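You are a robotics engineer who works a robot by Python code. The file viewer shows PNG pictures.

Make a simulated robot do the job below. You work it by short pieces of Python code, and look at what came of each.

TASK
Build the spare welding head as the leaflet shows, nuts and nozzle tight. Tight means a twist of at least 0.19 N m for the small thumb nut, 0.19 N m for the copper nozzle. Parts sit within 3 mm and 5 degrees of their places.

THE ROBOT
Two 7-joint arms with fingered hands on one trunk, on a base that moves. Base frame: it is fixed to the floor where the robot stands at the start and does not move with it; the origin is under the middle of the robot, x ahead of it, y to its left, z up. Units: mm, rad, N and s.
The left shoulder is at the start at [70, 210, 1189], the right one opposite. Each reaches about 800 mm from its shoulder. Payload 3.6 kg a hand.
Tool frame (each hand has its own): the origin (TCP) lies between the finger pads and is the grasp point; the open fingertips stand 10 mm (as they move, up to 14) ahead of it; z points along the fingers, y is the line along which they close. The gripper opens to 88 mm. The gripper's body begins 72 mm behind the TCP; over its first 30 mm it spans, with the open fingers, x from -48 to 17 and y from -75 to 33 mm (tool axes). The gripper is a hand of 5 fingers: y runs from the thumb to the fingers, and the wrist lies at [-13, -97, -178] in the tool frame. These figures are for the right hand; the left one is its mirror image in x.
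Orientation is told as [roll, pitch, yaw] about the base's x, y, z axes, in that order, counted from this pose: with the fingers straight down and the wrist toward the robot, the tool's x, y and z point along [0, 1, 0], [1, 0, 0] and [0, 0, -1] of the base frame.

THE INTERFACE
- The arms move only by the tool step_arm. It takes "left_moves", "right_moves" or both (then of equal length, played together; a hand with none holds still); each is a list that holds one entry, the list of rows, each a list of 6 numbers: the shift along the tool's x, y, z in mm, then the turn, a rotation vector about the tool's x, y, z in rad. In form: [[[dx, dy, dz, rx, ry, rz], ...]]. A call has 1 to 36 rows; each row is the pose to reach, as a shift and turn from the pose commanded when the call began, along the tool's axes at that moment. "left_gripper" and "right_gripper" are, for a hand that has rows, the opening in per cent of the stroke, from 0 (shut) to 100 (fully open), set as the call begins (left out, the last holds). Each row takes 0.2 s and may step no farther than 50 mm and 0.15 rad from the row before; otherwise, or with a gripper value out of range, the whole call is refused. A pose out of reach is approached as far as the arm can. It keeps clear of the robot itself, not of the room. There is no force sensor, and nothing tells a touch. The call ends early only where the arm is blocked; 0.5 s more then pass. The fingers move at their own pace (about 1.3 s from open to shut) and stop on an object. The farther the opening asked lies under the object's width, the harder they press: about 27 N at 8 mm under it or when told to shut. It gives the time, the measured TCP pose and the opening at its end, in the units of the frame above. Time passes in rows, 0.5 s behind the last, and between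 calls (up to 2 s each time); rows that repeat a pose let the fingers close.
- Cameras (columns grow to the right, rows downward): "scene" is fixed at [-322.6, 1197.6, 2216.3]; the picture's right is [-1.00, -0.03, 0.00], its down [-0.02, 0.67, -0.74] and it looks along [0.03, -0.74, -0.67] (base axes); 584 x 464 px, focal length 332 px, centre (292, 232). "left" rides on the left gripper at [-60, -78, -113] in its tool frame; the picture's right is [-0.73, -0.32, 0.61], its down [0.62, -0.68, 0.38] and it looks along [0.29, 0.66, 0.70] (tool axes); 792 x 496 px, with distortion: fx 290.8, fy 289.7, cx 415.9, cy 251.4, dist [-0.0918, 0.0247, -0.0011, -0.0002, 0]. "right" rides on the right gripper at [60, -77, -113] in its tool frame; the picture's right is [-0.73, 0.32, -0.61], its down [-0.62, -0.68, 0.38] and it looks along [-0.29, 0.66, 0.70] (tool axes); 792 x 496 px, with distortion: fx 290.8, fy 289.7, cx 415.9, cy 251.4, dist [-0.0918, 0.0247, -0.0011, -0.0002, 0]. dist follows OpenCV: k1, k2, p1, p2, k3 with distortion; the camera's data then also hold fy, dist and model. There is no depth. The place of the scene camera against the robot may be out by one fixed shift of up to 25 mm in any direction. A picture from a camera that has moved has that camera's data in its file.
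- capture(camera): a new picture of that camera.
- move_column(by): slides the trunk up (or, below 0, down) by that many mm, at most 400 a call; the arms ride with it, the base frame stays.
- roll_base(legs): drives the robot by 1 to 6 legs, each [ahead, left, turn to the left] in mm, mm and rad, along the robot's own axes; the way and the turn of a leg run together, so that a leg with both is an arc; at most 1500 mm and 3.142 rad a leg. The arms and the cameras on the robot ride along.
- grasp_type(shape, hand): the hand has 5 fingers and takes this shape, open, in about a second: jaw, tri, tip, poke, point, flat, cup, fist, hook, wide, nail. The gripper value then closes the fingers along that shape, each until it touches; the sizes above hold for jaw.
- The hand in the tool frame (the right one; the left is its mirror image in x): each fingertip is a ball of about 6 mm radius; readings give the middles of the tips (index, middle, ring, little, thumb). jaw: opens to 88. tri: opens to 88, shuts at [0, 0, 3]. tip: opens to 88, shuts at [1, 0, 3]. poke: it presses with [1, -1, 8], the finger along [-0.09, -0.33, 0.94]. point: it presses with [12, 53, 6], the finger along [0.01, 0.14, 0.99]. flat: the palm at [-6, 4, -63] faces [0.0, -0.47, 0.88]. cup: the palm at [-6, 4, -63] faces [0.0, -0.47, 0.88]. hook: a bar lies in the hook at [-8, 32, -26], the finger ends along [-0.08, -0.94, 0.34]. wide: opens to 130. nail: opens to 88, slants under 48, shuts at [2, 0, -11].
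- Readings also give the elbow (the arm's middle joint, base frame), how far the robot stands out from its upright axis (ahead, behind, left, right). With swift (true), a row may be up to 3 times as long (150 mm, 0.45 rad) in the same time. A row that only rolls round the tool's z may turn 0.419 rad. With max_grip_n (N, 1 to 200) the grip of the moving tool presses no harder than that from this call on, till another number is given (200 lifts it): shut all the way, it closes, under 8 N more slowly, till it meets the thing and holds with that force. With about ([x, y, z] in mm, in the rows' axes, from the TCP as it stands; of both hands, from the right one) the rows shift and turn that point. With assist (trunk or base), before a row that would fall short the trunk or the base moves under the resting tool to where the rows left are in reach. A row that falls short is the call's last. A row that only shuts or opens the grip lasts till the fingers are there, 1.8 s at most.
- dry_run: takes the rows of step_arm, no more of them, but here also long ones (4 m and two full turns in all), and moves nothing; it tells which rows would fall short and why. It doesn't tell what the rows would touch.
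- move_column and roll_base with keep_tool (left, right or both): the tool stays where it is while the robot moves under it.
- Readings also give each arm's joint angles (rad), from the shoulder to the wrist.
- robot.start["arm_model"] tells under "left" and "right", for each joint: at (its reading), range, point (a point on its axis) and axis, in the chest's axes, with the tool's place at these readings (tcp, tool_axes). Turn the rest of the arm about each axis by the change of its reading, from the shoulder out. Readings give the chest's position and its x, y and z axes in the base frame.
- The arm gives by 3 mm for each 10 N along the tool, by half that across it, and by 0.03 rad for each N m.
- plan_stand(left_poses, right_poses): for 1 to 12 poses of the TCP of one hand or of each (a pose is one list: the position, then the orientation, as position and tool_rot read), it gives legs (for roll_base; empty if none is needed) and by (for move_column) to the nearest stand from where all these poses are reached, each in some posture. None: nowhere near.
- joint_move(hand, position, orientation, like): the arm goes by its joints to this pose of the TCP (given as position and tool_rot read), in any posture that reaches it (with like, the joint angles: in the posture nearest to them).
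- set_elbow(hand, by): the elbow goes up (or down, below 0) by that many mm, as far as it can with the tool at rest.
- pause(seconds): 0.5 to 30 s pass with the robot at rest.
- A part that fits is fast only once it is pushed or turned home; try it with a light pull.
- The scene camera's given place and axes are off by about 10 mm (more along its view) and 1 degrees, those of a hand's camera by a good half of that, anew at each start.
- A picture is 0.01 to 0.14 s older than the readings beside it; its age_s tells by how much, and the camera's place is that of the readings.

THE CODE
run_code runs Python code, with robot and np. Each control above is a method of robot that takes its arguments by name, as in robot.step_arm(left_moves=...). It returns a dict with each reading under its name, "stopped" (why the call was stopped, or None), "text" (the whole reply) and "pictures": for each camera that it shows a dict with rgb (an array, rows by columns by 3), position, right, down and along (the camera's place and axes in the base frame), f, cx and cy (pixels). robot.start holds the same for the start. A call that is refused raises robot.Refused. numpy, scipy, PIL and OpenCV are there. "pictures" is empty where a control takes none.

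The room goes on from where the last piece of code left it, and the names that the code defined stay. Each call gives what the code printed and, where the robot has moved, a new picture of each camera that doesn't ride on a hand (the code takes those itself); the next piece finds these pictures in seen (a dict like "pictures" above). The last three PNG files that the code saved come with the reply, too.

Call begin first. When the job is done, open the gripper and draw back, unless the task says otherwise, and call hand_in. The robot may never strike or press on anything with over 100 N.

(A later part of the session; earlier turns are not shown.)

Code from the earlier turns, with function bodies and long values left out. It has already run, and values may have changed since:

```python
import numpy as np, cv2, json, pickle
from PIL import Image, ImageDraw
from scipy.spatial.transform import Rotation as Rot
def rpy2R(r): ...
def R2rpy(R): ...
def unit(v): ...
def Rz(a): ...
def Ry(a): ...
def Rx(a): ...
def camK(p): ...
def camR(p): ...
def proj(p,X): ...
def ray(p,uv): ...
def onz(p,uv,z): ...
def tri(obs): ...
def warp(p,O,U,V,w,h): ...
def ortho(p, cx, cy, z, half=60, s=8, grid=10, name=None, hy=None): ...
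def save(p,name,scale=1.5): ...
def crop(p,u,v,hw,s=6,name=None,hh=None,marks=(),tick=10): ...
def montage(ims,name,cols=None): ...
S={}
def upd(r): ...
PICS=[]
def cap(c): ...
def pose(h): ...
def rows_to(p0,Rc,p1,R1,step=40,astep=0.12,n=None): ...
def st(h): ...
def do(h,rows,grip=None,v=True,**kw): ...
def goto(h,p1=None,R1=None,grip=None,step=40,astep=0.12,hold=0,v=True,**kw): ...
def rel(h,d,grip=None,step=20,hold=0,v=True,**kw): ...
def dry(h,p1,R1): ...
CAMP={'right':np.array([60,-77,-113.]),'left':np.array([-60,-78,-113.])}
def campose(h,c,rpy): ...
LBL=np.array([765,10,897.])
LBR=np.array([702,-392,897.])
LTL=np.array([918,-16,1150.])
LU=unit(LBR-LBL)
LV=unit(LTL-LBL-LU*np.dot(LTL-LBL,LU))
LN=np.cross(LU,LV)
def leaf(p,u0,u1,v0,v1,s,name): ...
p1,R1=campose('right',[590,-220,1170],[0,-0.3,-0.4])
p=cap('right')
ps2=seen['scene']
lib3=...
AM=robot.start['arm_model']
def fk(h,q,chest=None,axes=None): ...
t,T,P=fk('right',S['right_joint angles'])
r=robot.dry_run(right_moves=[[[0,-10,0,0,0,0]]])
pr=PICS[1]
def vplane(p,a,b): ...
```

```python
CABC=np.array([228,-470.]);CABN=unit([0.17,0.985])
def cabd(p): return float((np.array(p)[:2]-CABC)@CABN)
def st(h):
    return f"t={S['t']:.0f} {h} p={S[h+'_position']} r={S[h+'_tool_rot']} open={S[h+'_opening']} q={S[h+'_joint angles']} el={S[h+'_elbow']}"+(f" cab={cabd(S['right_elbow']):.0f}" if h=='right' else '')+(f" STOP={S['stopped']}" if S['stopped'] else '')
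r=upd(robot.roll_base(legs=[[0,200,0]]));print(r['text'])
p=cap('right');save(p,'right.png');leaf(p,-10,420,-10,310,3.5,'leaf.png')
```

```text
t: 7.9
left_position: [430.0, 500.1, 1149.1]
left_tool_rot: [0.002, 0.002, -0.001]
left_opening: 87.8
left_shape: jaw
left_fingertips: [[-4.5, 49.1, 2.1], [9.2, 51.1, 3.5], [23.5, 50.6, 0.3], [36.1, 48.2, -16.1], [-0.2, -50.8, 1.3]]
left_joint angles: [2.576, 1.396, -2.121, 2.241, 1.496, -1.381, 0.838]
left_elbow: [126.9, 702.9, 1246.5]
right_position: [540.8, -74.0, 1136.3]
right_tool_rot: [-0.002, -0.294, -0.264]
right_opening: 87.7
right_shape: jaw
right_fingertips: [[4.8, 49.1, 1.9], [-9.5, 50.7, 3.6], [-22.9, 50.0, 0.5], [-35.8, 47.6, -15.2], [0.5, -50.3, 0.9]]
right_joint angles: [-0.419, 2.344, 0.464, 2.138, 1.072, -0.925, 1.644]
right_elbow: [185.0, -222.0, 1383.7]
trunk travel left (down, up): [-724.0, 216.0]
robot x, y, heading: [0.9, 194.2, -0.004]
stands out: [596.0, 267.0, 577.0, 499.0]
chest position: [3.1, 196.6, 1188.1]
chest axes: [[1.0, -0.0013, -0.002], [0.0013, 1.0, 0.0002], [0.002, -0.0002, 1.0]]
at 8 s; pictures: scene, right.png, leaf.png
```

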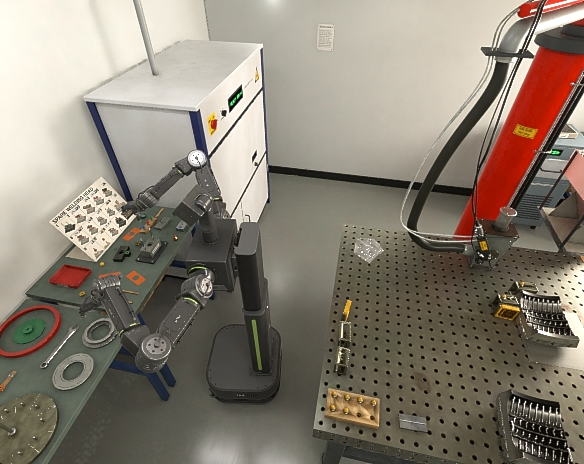

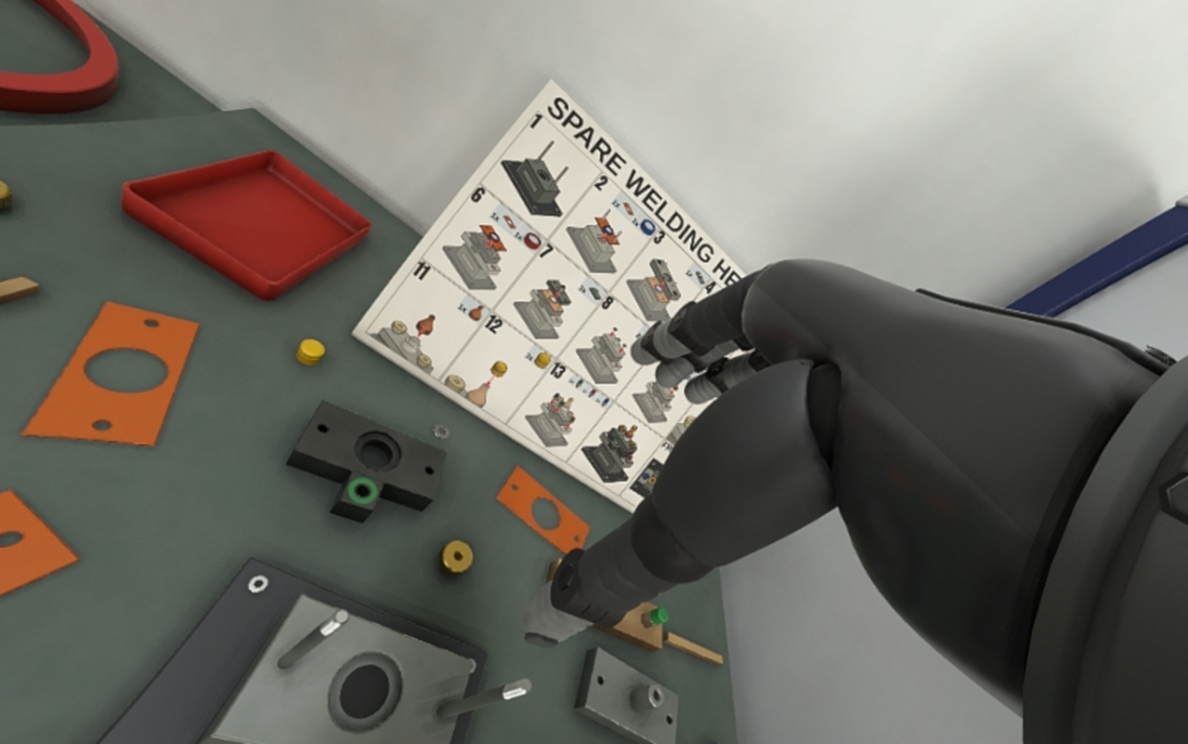

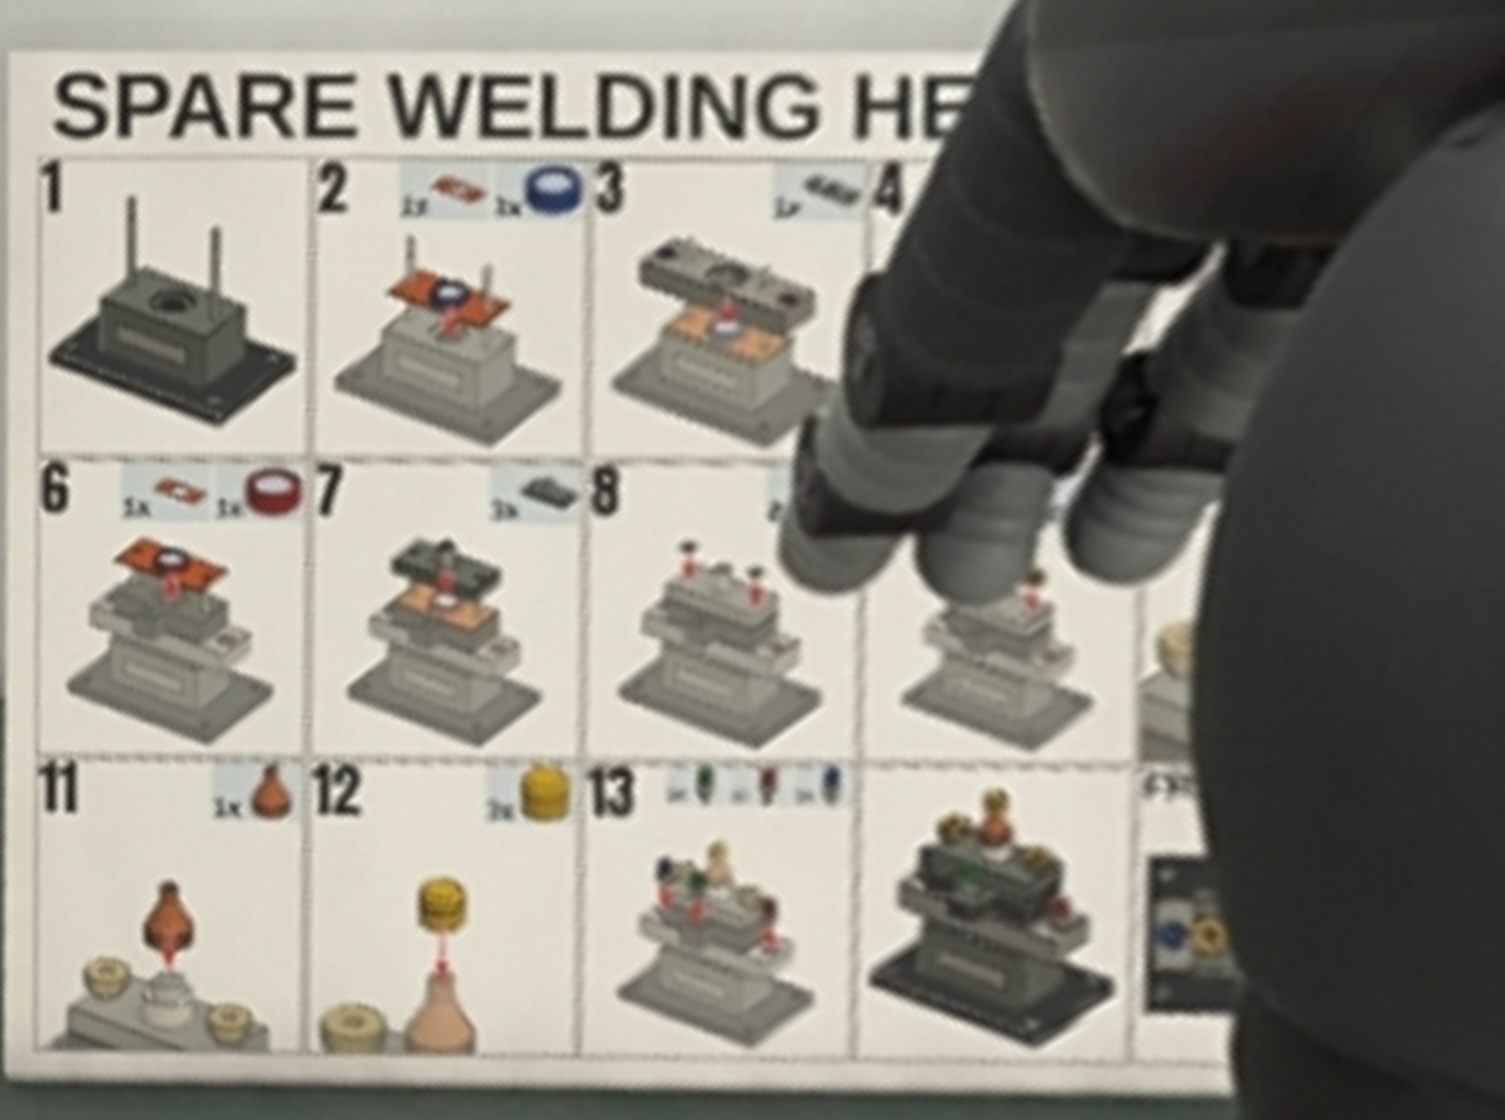

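```python
HANDPTS=np.array([[5,55,9],[-36,55,-10],[0,-57,9],[20,62,-30],[-48,62,-30],[60,-77,-113.]])
def leafd(p,R): return ((HANDPTS@R.T+p-LBL)@LN).min()
for tcp,rpy in [([680,-150,1090],[0,-0.4,-0.45]),([660,-310,1090],[0,-0.4,-0.55])]:
    R=rpy2R(rpy);print(leafd(np.array(tcp),R),dry('right',tcp,rpy).split('\n')[0])
goto('right',[690,-160,1085],[0,-0.4,-0.45])
p=cap('right');save(p,'right.png');leaf(p,0,250,0,270,5.5,'leaf.png')
```

```text
112.82048753315145 every row is in reach
109.70474673570162 every row is in reach
t=10 right p=[686.7, -161.6, 1086.4] r=[-0.001, -0.397, -0.45] open=87.7 q=[-0.927, 2.442, 0.609, 1.506, 0.904, -0.801, 1.658] el=[280.6, -199.0, 1317.8] cab=276
!! off by 3.9 0.003 None t: 10.3
at 10 s; pictures: scene, right.png, leaf.png
```

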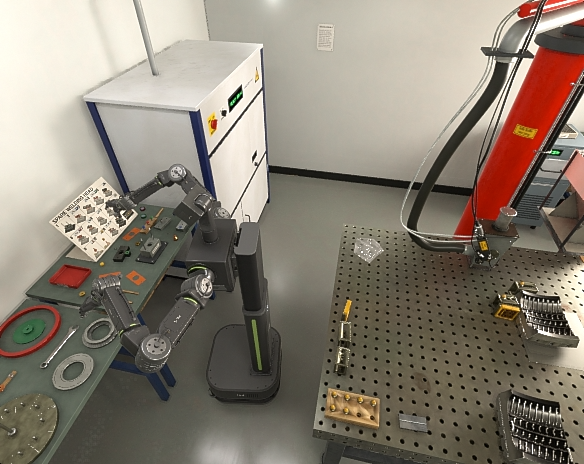

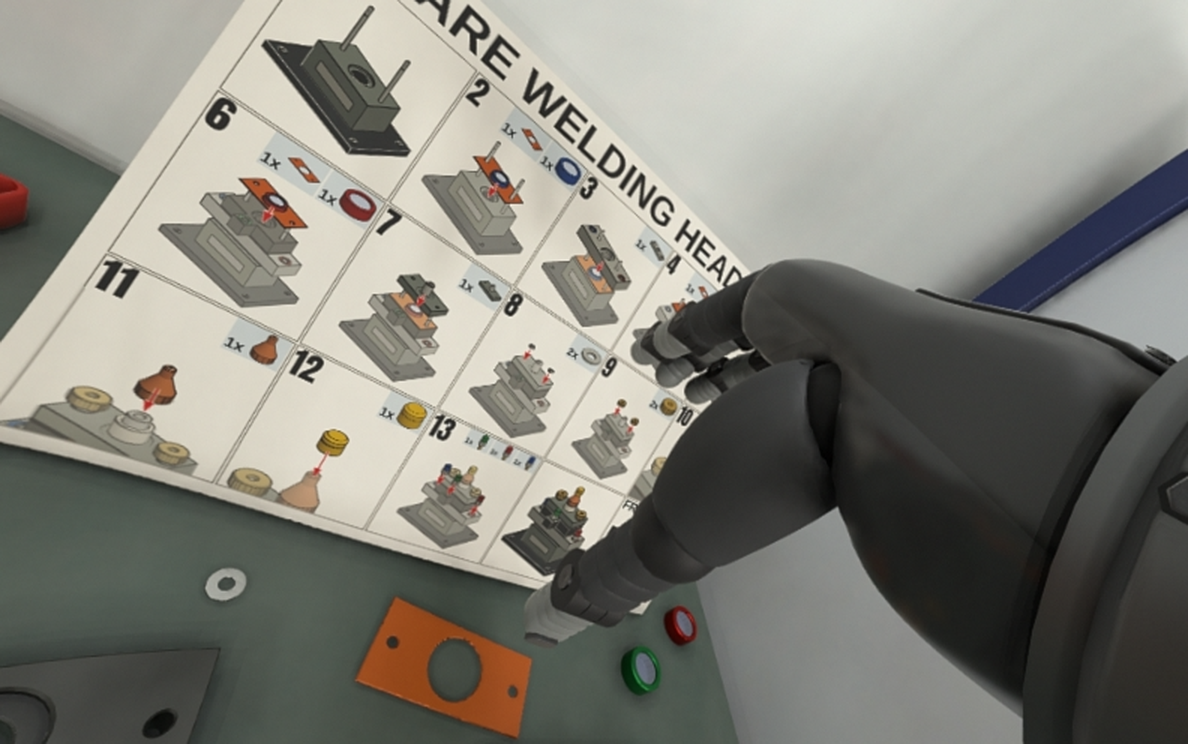

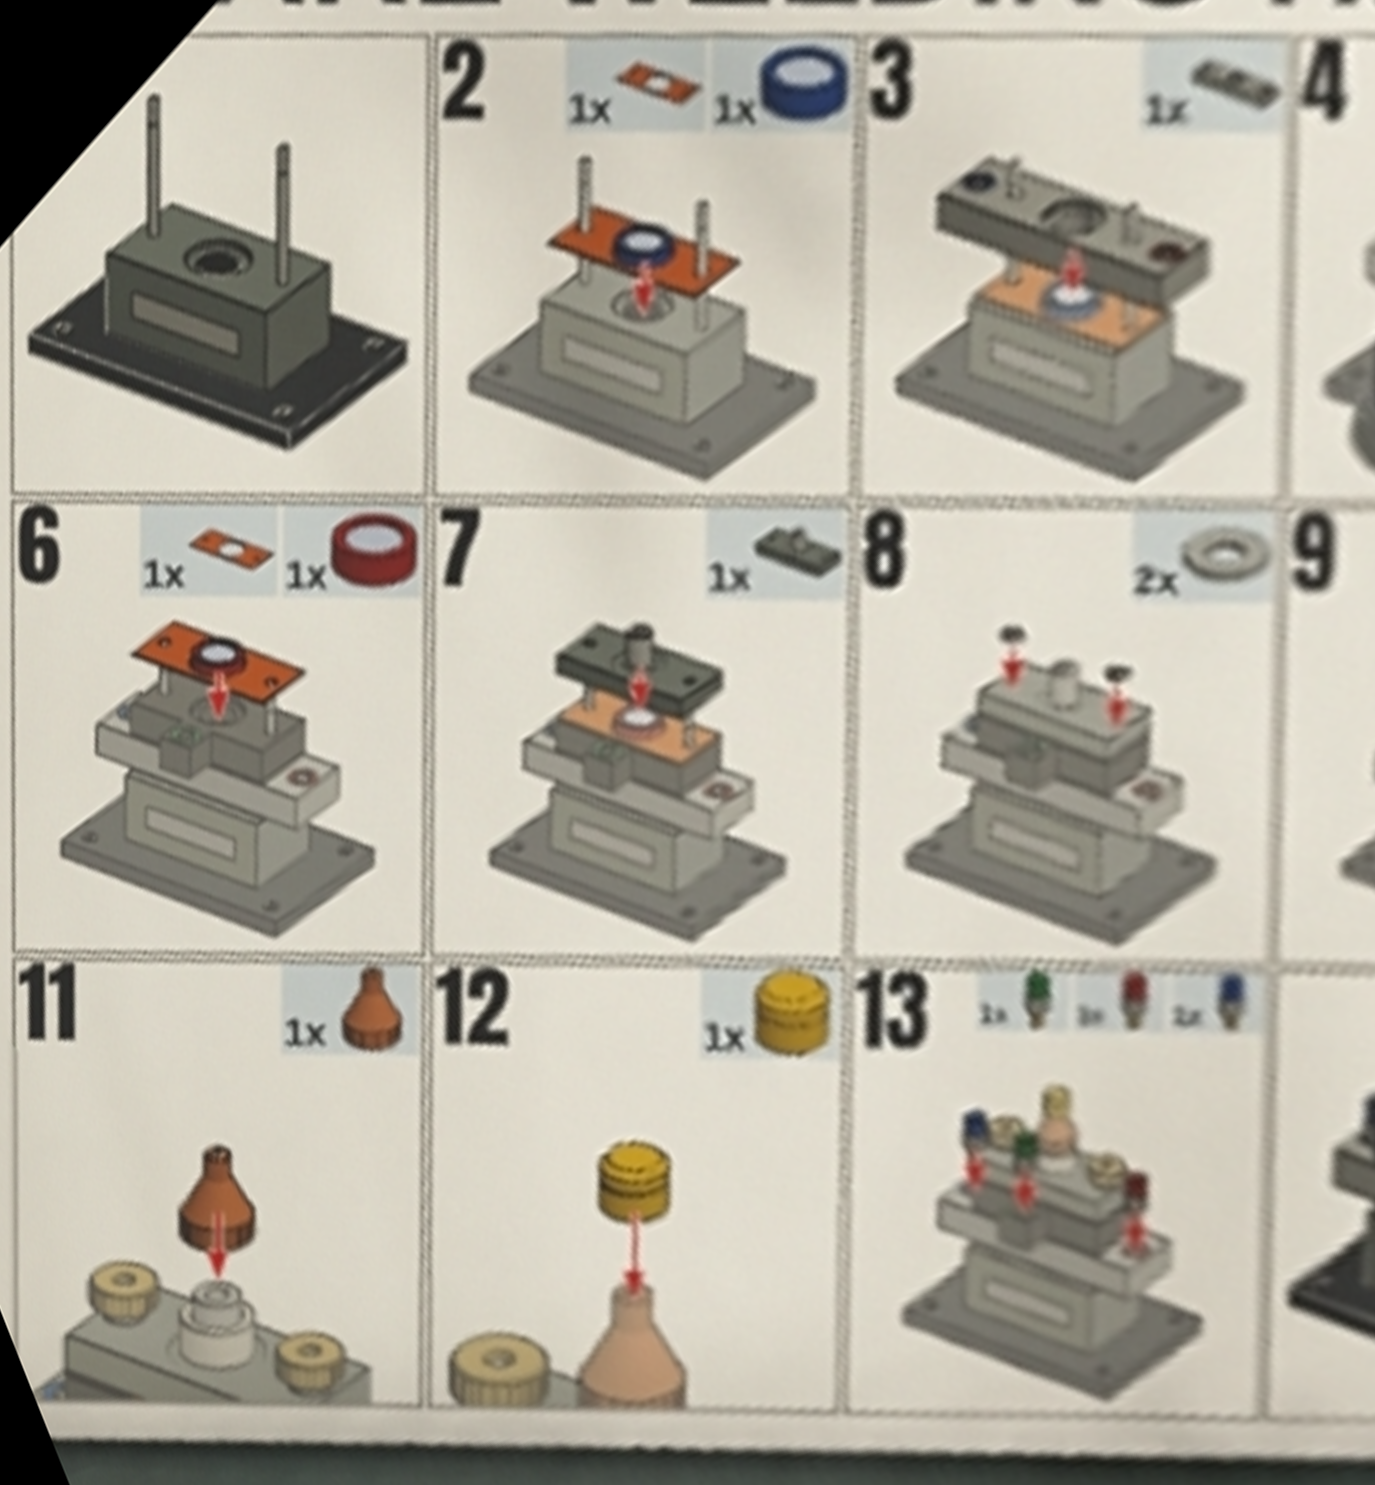

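```python
print(dry('right',[650,-350,1085],[0,-0.4,-0.7]).split('\n')[0])
goto('right',[650,-350,1085],[0,-0.4,-0.7])
p=cap('right');save(p,'right.png');leaf(p,160,410,0,270,5.5,'leaf.png')
```

```text
every row is in reach
t=12 right p=[651.7, -348.6, 1085.1] r=[-0.004, -0.401, -0.699] open=87.7 q=[-0.887, 2.22, 0.49, 1.304, 0.955, -0.719, 1.489] el=[236.5, -249.5, 1291.5] cab=219
at 12 s; pictures: scene, right.png, leaf.png
```

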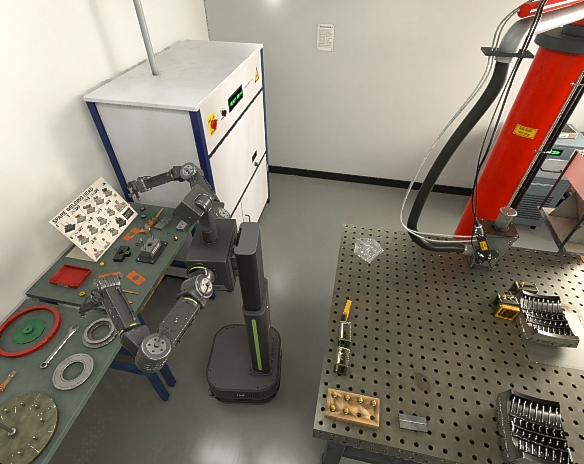

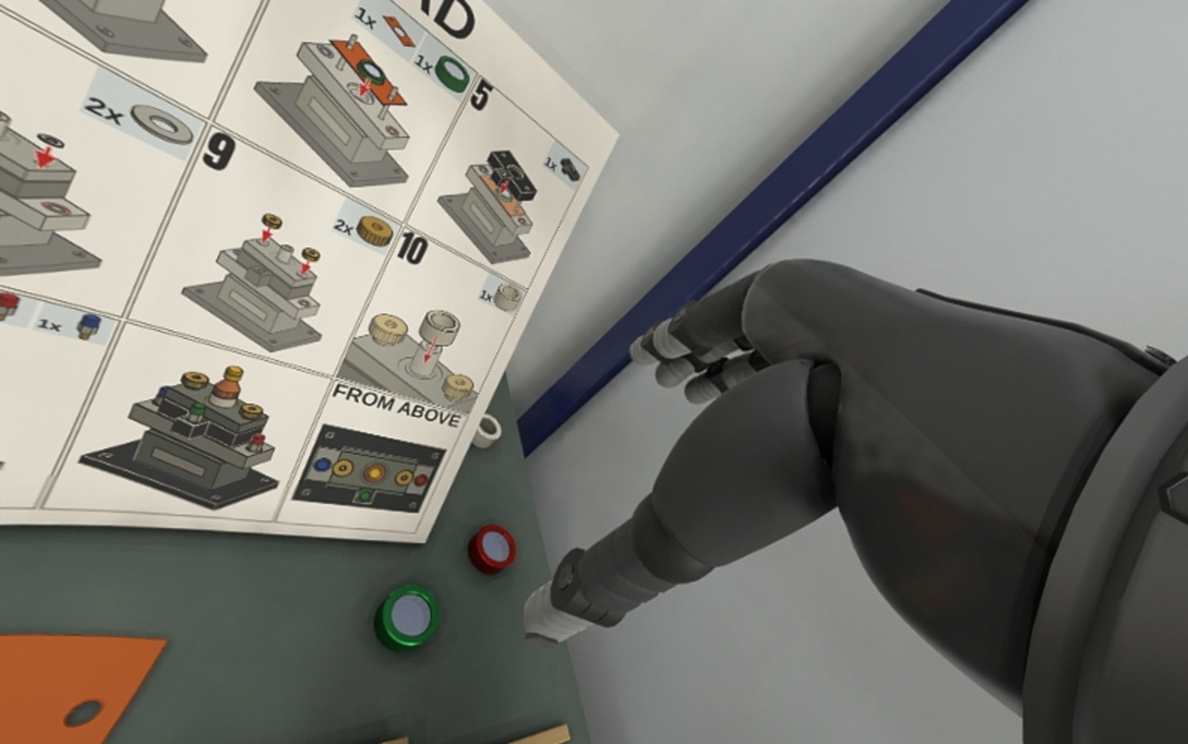

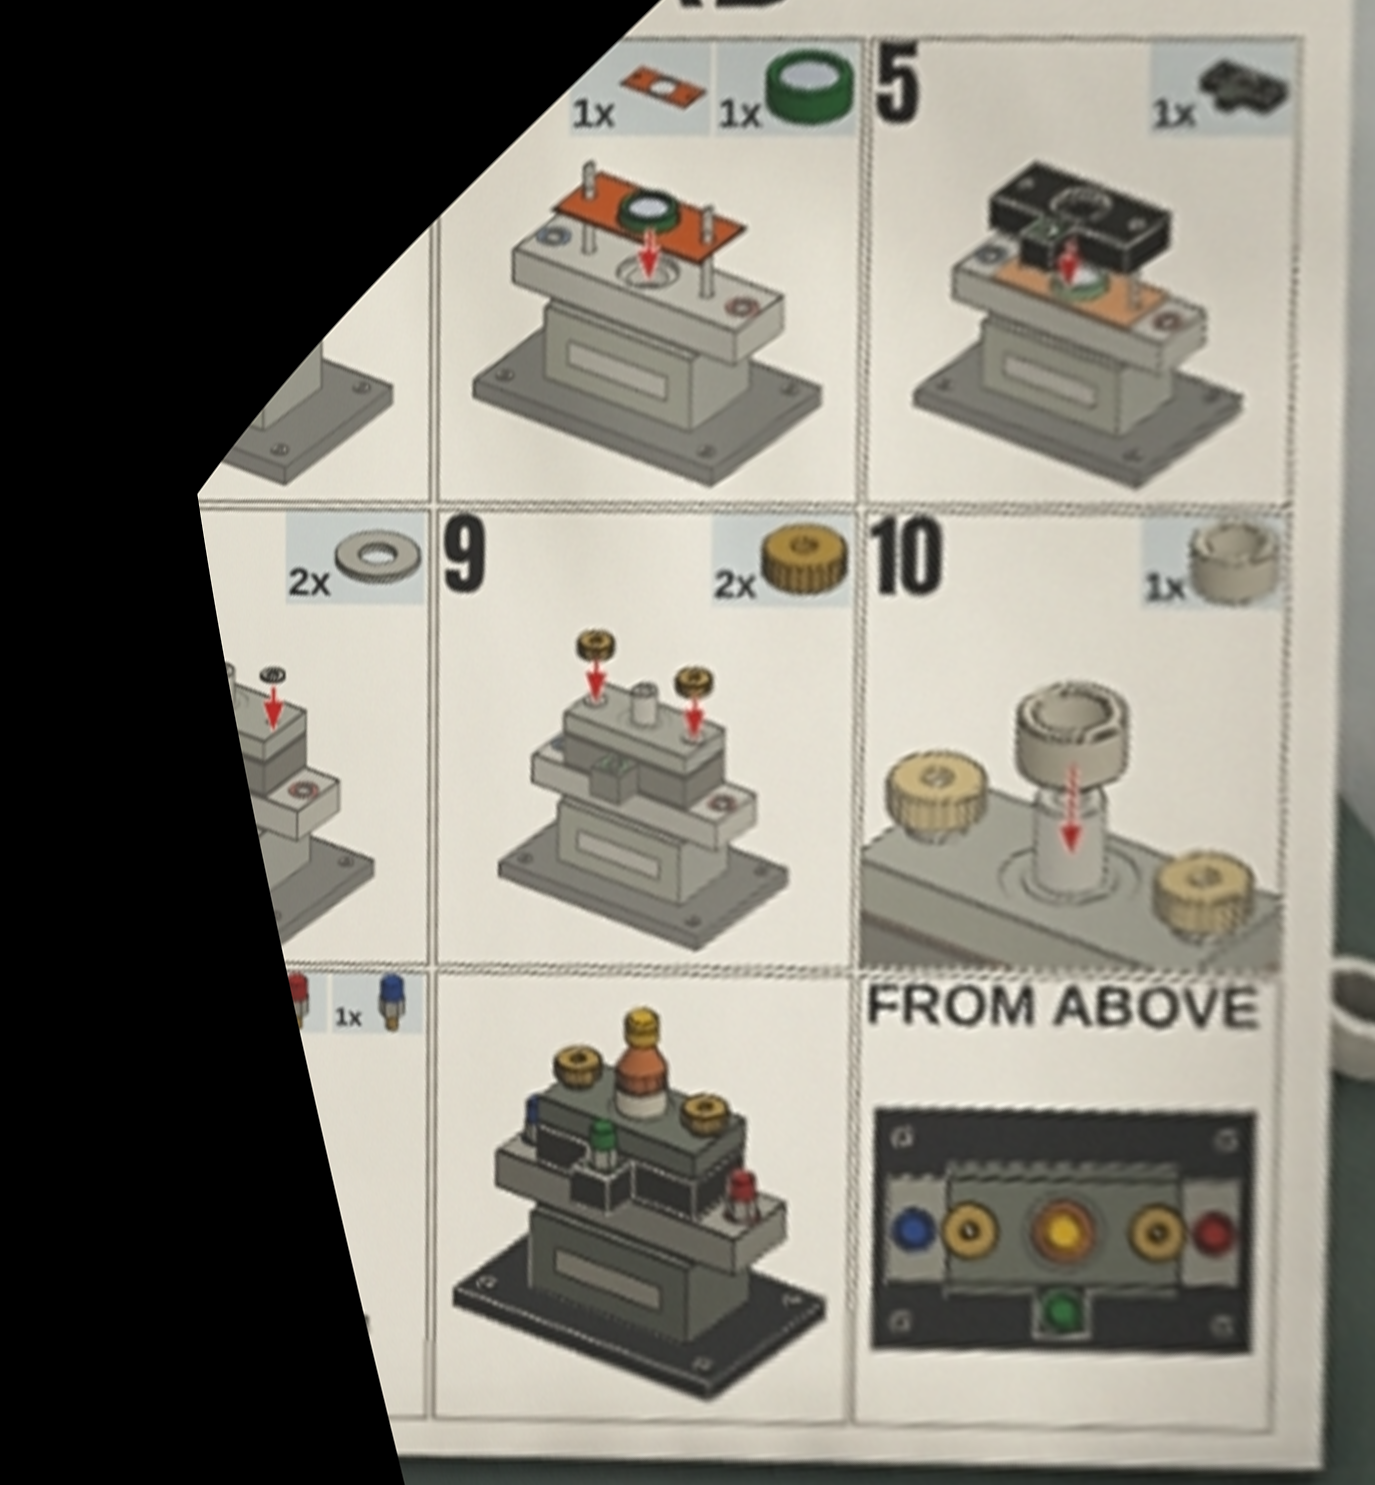

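```python
views=[([560,-330,1100],[0,-0.1,-0.7]),([470,-340,1100],[0,0.1,-0.3]),([400,-300,1100],[0,0.15,0.1]),([420,-170,1100],[0,0.1,-0.2]),([480,-120,1110],[0,0.1,-0.7]),([430,-20,1100],[0,0.0,-0.9])]
ims=[]
for tcp,rpy in views:
    t=dry('right',tcp,rpy).split('\n')[0]
    if 'every row' not in t: print(tcp,t);continue
    goto('right',tcp,rpy,hold=1)
    if S['stopped']: break
    p=cap('right');ims.append(Image.fromarray(p['rgb']));print(p['id'])
montage(ims,'m.png',2)
```

```text
t=13 right p=[560.1, -328.8, 1099.6] r=[0.006, -0.106, -0.699] open=87.7 q=[-0.553, 2.03, 0.421, 1.538, 1.302, -0.972, 1.114] el=[167.4, -283.1, 1298.8] cab=174
7
t=15 right p=[467.7, -343.5, 1100.4] r=[-0.004, 0.104, -0.305] open=87.7 q=[-0.159, 1.667, 0.372, 1.593, 1.478, -1.272, 0.368] el=[102.4, -319.2, 1223.7] cab=127
!! off by 4.2 0.007 None t: 15.2
8
t=17 right p=[399.1, -299.6, 1099.5] r=[0.002, 0.151, 0.101] open=87.7 q=[0.641, 1.902, -0.562, 1.817, 1.874, -1.11, -0.044] el=[35.3, -308.9, 1270.1] cab=126
9
t=19 right p=[419.4, -167.2, 1103.9] r=[0.004, 0.098, -0.196] open=87.7 q=[0.18, 1.913, -0.005, 2.194, 1.538, -1.141, 0.88] el=[78.5, -300.7, 1294.2] cab=141
!! off by 4.8 0.006 None t: 18.9
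10
t=21 right p=[482.7, -119.3, 1107.2] r=[-0.004, 0.1, -0.701] open=87.7 q=[-0.368, 2.353, 0.382, 2.032, 1.611, -1.131, 1.576] el=[176.9, -222.6, 1384.6] cab=235
!! off by 4.0 0.004 None t: 20.7
11
t=23 right p=[430.1, -19.8, 1098.0] r=[0.005, 0.001, -0.901] open=87.7 q=[-0.468, 2.567, 0.646, 2.264, 1.635, -1.33, 2.203] el=[212.8, -162.8, 1415.1] cab=300
12
at 23 s; pictures: scene, m.png
```

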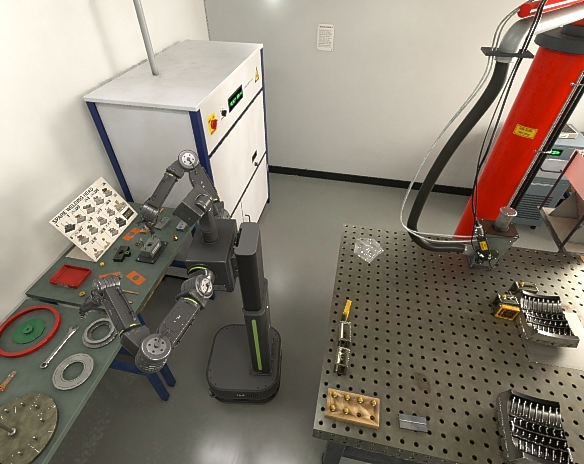

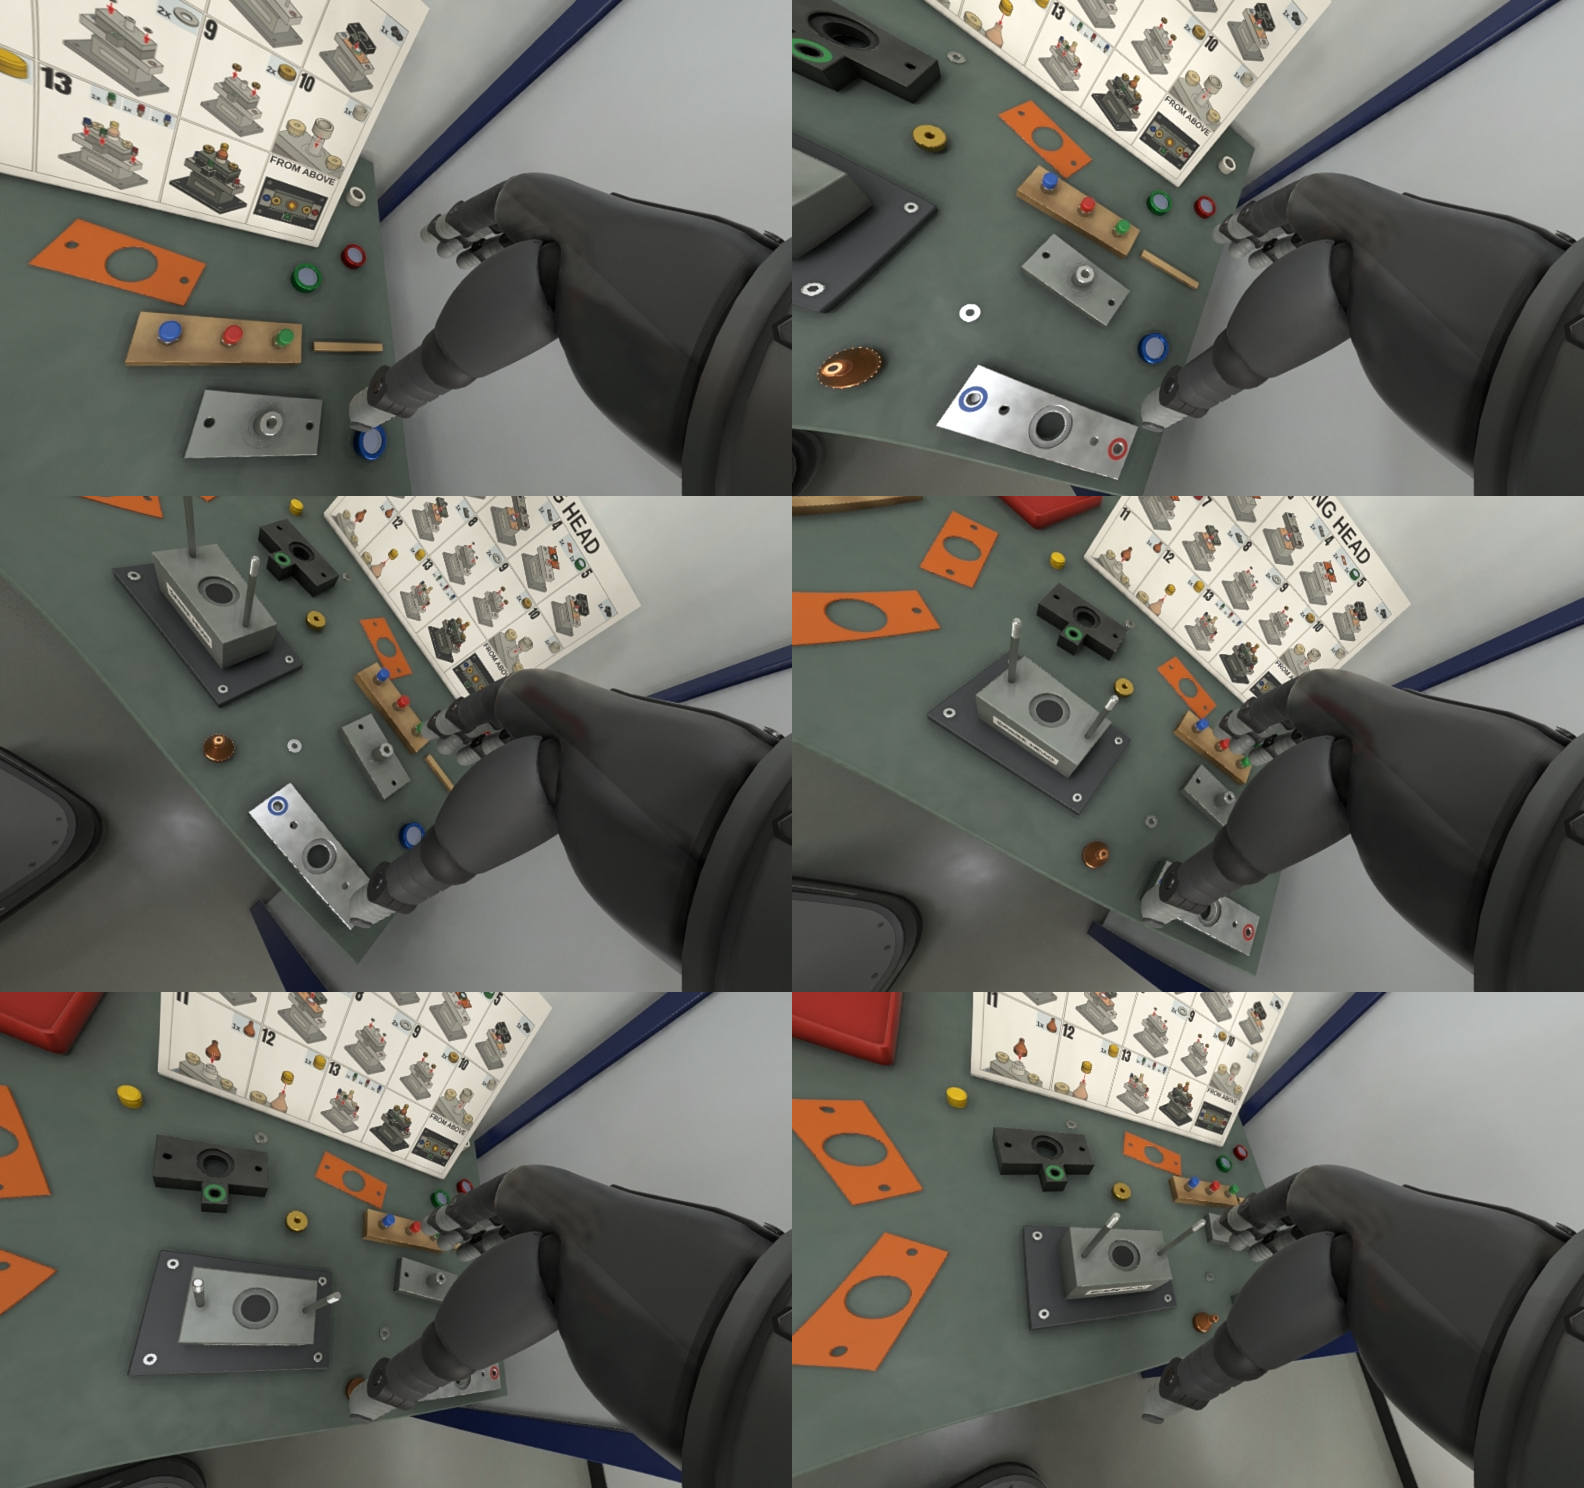

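```python
goto('right',[450,-100,1110],[0,0.0,-0.5])
def tipsb():
    r=robot.dry_run(right_moves=[[[0,0,0,0,0,0]]]); return r['right fingertips at the last pose, as now bent (base frame)']
ref=None
for k in range(8):
    d=[10,0,0] if k%2 else [0,0,10]
    do('right',[d+[0,0,0],[0,0,0,0,0,0],[0,0,0,0,0,0]],v=False)
    p=cap('right')
    g=cv2.cvtColor(p['rgb'],cv2.COLOR_RGB2GRAY).astype(np.float32)[60:420,40:400]
    if ref is None: ref=g
    sh=cv2.phaseCorrelate(ref,g,cv2.createHanningWindow(g.shape[::-1],cv2.CV_32F))[0]
    print(S['right_position'],S['right_tool_rot'],p['position'],np.round(sh,2),tipsb()[0],S['chest position'],S['robot x, y, heading'],S['right_joint angles'])
```

```text
t=25 right p=[449.8, -102.0, 1109.6] r=[0.002, -0.003, -0.5] open=87.7 q=[-0.258, 2.201, 0.4, 2.265, 1.41, -1.166, 1.573] el=[143.8, -254.6, 1366.5] cab=198
[449.5, -101.4, 1110.5] [0.002, -0.003, -0.5] [ 409.4  -14.1 1223. ] [0. 0.] [495.0, -121.0, 1109.0] [1.8, 198.5, 1189.1] [0.9, 194.2, -0.004] [-0.258, 2.203, 0.401, 2.265, 1.412, -1.166, 1.574]
[449.2, -101.6, 1111.2] [-0.001, -0.004, -0.501] [ 409.1  -13.8 1222.6] [-1.23 -0.88] [495.0, -121.0, 1109.0] [1.9, 198.4, 1189.1] [0.9, 194.2, -0.004] [-0.255, 2.203, 0.4, 2.264, 1.417, -1.168, 1.566]
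[449.0, -101.4, 1110.8] [-0.001, -0.004, -0.501] [ 409.3  -12.2 1222.6] [ 0.12 -0.5 ] [495.0, -121.0, 1109.0] [1.9, 198.4, 1189.1] [0.9, 194.2, -0.004] [-0.26, 2.206, 0.401, 2.264, 1.414, -1.166, 1.571]
[448.6, -101.4, 1111.3] [-0.001, -0.004, -0.501] [ 409.   -14.1 1223.1] [-1.19 -0.58] [495.0, -121.0, 1109.0] [2.5, 197.9, 1188.3] [0.9, 194.2, -0.004] [-0.257, 2.204, 0.4, 2.264, 1.417, -1.166, 1.567]
[449.1, -101.9, 1111.8] [-0.001, -0.004, -0.501] [ 410.2  -14.1 1224.1] [-1.54  0.05] [495.0, -121.0, 1109.0] [2.5, 198.0, 1188.3] [0.9, 194.2, -0.004] [-0.255, 2.204, 0.4, 2.26, 1.419, -1.166, 1.564]
[448.8, -102.1, 1112.4] [-0.001, -0.004, -0.501] [ 409.   -13.9 1224.6] [-1.47  0.17] [495.0, -121.0, 1109.0] [2.5, 197.9, 1188.3] [0.9, 194.2, -0.004] [-0.253, 2.206, 0.4, 2.26, 1.421, -1.166, 1.564]
[449.1, -100.9, 1112.3] [-0.001, -0.004, -0.501] [ 409.5  -12.8 1224. ] [-0.2   0.45] [495.0, -121.0, 1109.0] [2.4, 198.1, 1188.3] [0.9, 194.2, -0.004] [-0.257, 2.208, 0.401, 2.262, 1.421, -1.164, 1.567]
[448.9, -101.3, 1112.2] [-0.001, -0.002, -0.501] [ 410.6  -12.8 1224.2] [-1.04  0.64] [495.0, -121.0, 1109.0] [2.5, 197.9, 1188.3] [0.9, 194.2, -0.004] [-0.257, 2.21, 0.4, 2.258, 1.421, -1.162, 1.566]
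at 33 s; pictures: scene
```

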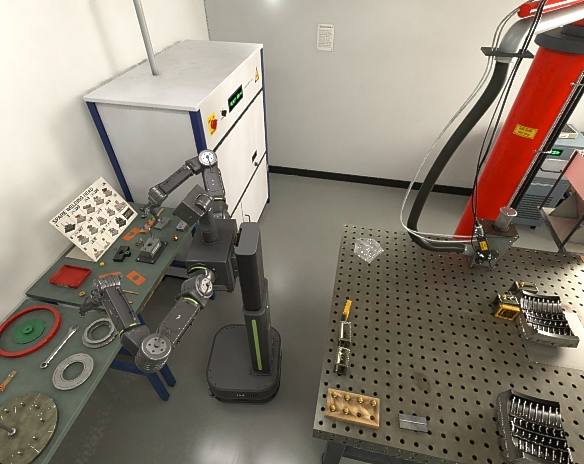

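```python
lib4=r'''
from scipy.optimize import least_squares
from scipy.ndimage import map_coordinates, gaussian_filter1d
def samp(p,X):
    uv=proj(p,X.reshape(-1,3)); 
    if 'f32' not in p: p['f32']=p['rgb'].astype(np.float32)
    out=np.stack([map_coordinates(p['f32'][...,c],[uv[:,1],uv[:,0]],order=1,mode='nearest') for c in range(3)],-1)
    ok=(uv[:,0]>2)&(uv[:,0]<789)&(uv[:,1]>2)&(uv[:,1]<493)
    return out.reshape(X.shape[:-1]+(3,)),ok.reshape(X.shape[:-1])
def circ(p,c,r,search=4,w=1.5,fixr=False,n=48,arc=None,chan=None):
    c=np.array(c,float); th=np.linspace(0,2*np.pi,n,endpoint=False) if arc is None else np.linspace(arc[0],arc[1],n)
    D=np.stack([np.cos(th),np.sin(th),0*th],1)
    def mag(d):
        return np.linalg.norm(d,axis=-1) if chan is None else np.maximum(d@np.array(chan,float),0)
    if search>0:
        g=np.arange(-search,search+.01,0.5); G=np.stack(np.meshgrid(g,g,[0.]),-1).reshape(-1,3)
        e=min(1.0,r*0.3)
        a,ok=samp(p,c+G[:,None]+D[None]*(r+e)); b,_=samp(p,c+G[:,None]+D[None]*(r-e))
        sc=np.sqrt(mag(a-b)).mean(1); c=c+G[sc.argmax()]
    for it in range(3):
        rr=np.arange(-w,w+.01,0.1)+r
        I,ok=samp(p,c+D[:,None]*rr[None,:,None])
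        g=mag(gaussian_filter1d(I,3,axis=1,order=1,mode='nearest'))
        k=g.argmax(1); gm=g.max(1); good=ok.all(1)&(k>0)&(k<len(rr)-1)
        if good.sum()<8: return None
        gg=np.maximum(g-0.6*gm[:,None],0); re=(gg*rr).sum(1)/(gg.sum(1)+1e-9)
        P=(c+D*re[:,None])[good,:2]
        f=lambda x: np.linalg.norm(P-x[:2],axis=1)-(r if fixr else x[2])
        s=least_squares(f,[c[0],c[1],r],loss='soft_l1',f_scale=0.15)
        c[:2]=s.x[:2]
        if not fixr: r=s.x[2]
    return dict(c=c,r=r,res=float(np.median(np.abs(s.fun))),frac=float(good.mean()),g=float(np.median(gm)*10),uv=proj(p,c)[0])
'''
open('lib4.py','w').write(lib4);exec(lib4)
ortho(PICS[8],520,-280,893,half=220,hy=200,s=3,grid=20,name='o.png')
ortho(PICS[12],590,30,893,half=170,hy=200,s=3,grid=20,name='o2.png')
ortho(PICS[11],500,-75,945,half=70,hy=110,s=6,grid=10,name='o3.png')
```

```text
at 33 s; pictures: o.png, o2.png, o3.png
```

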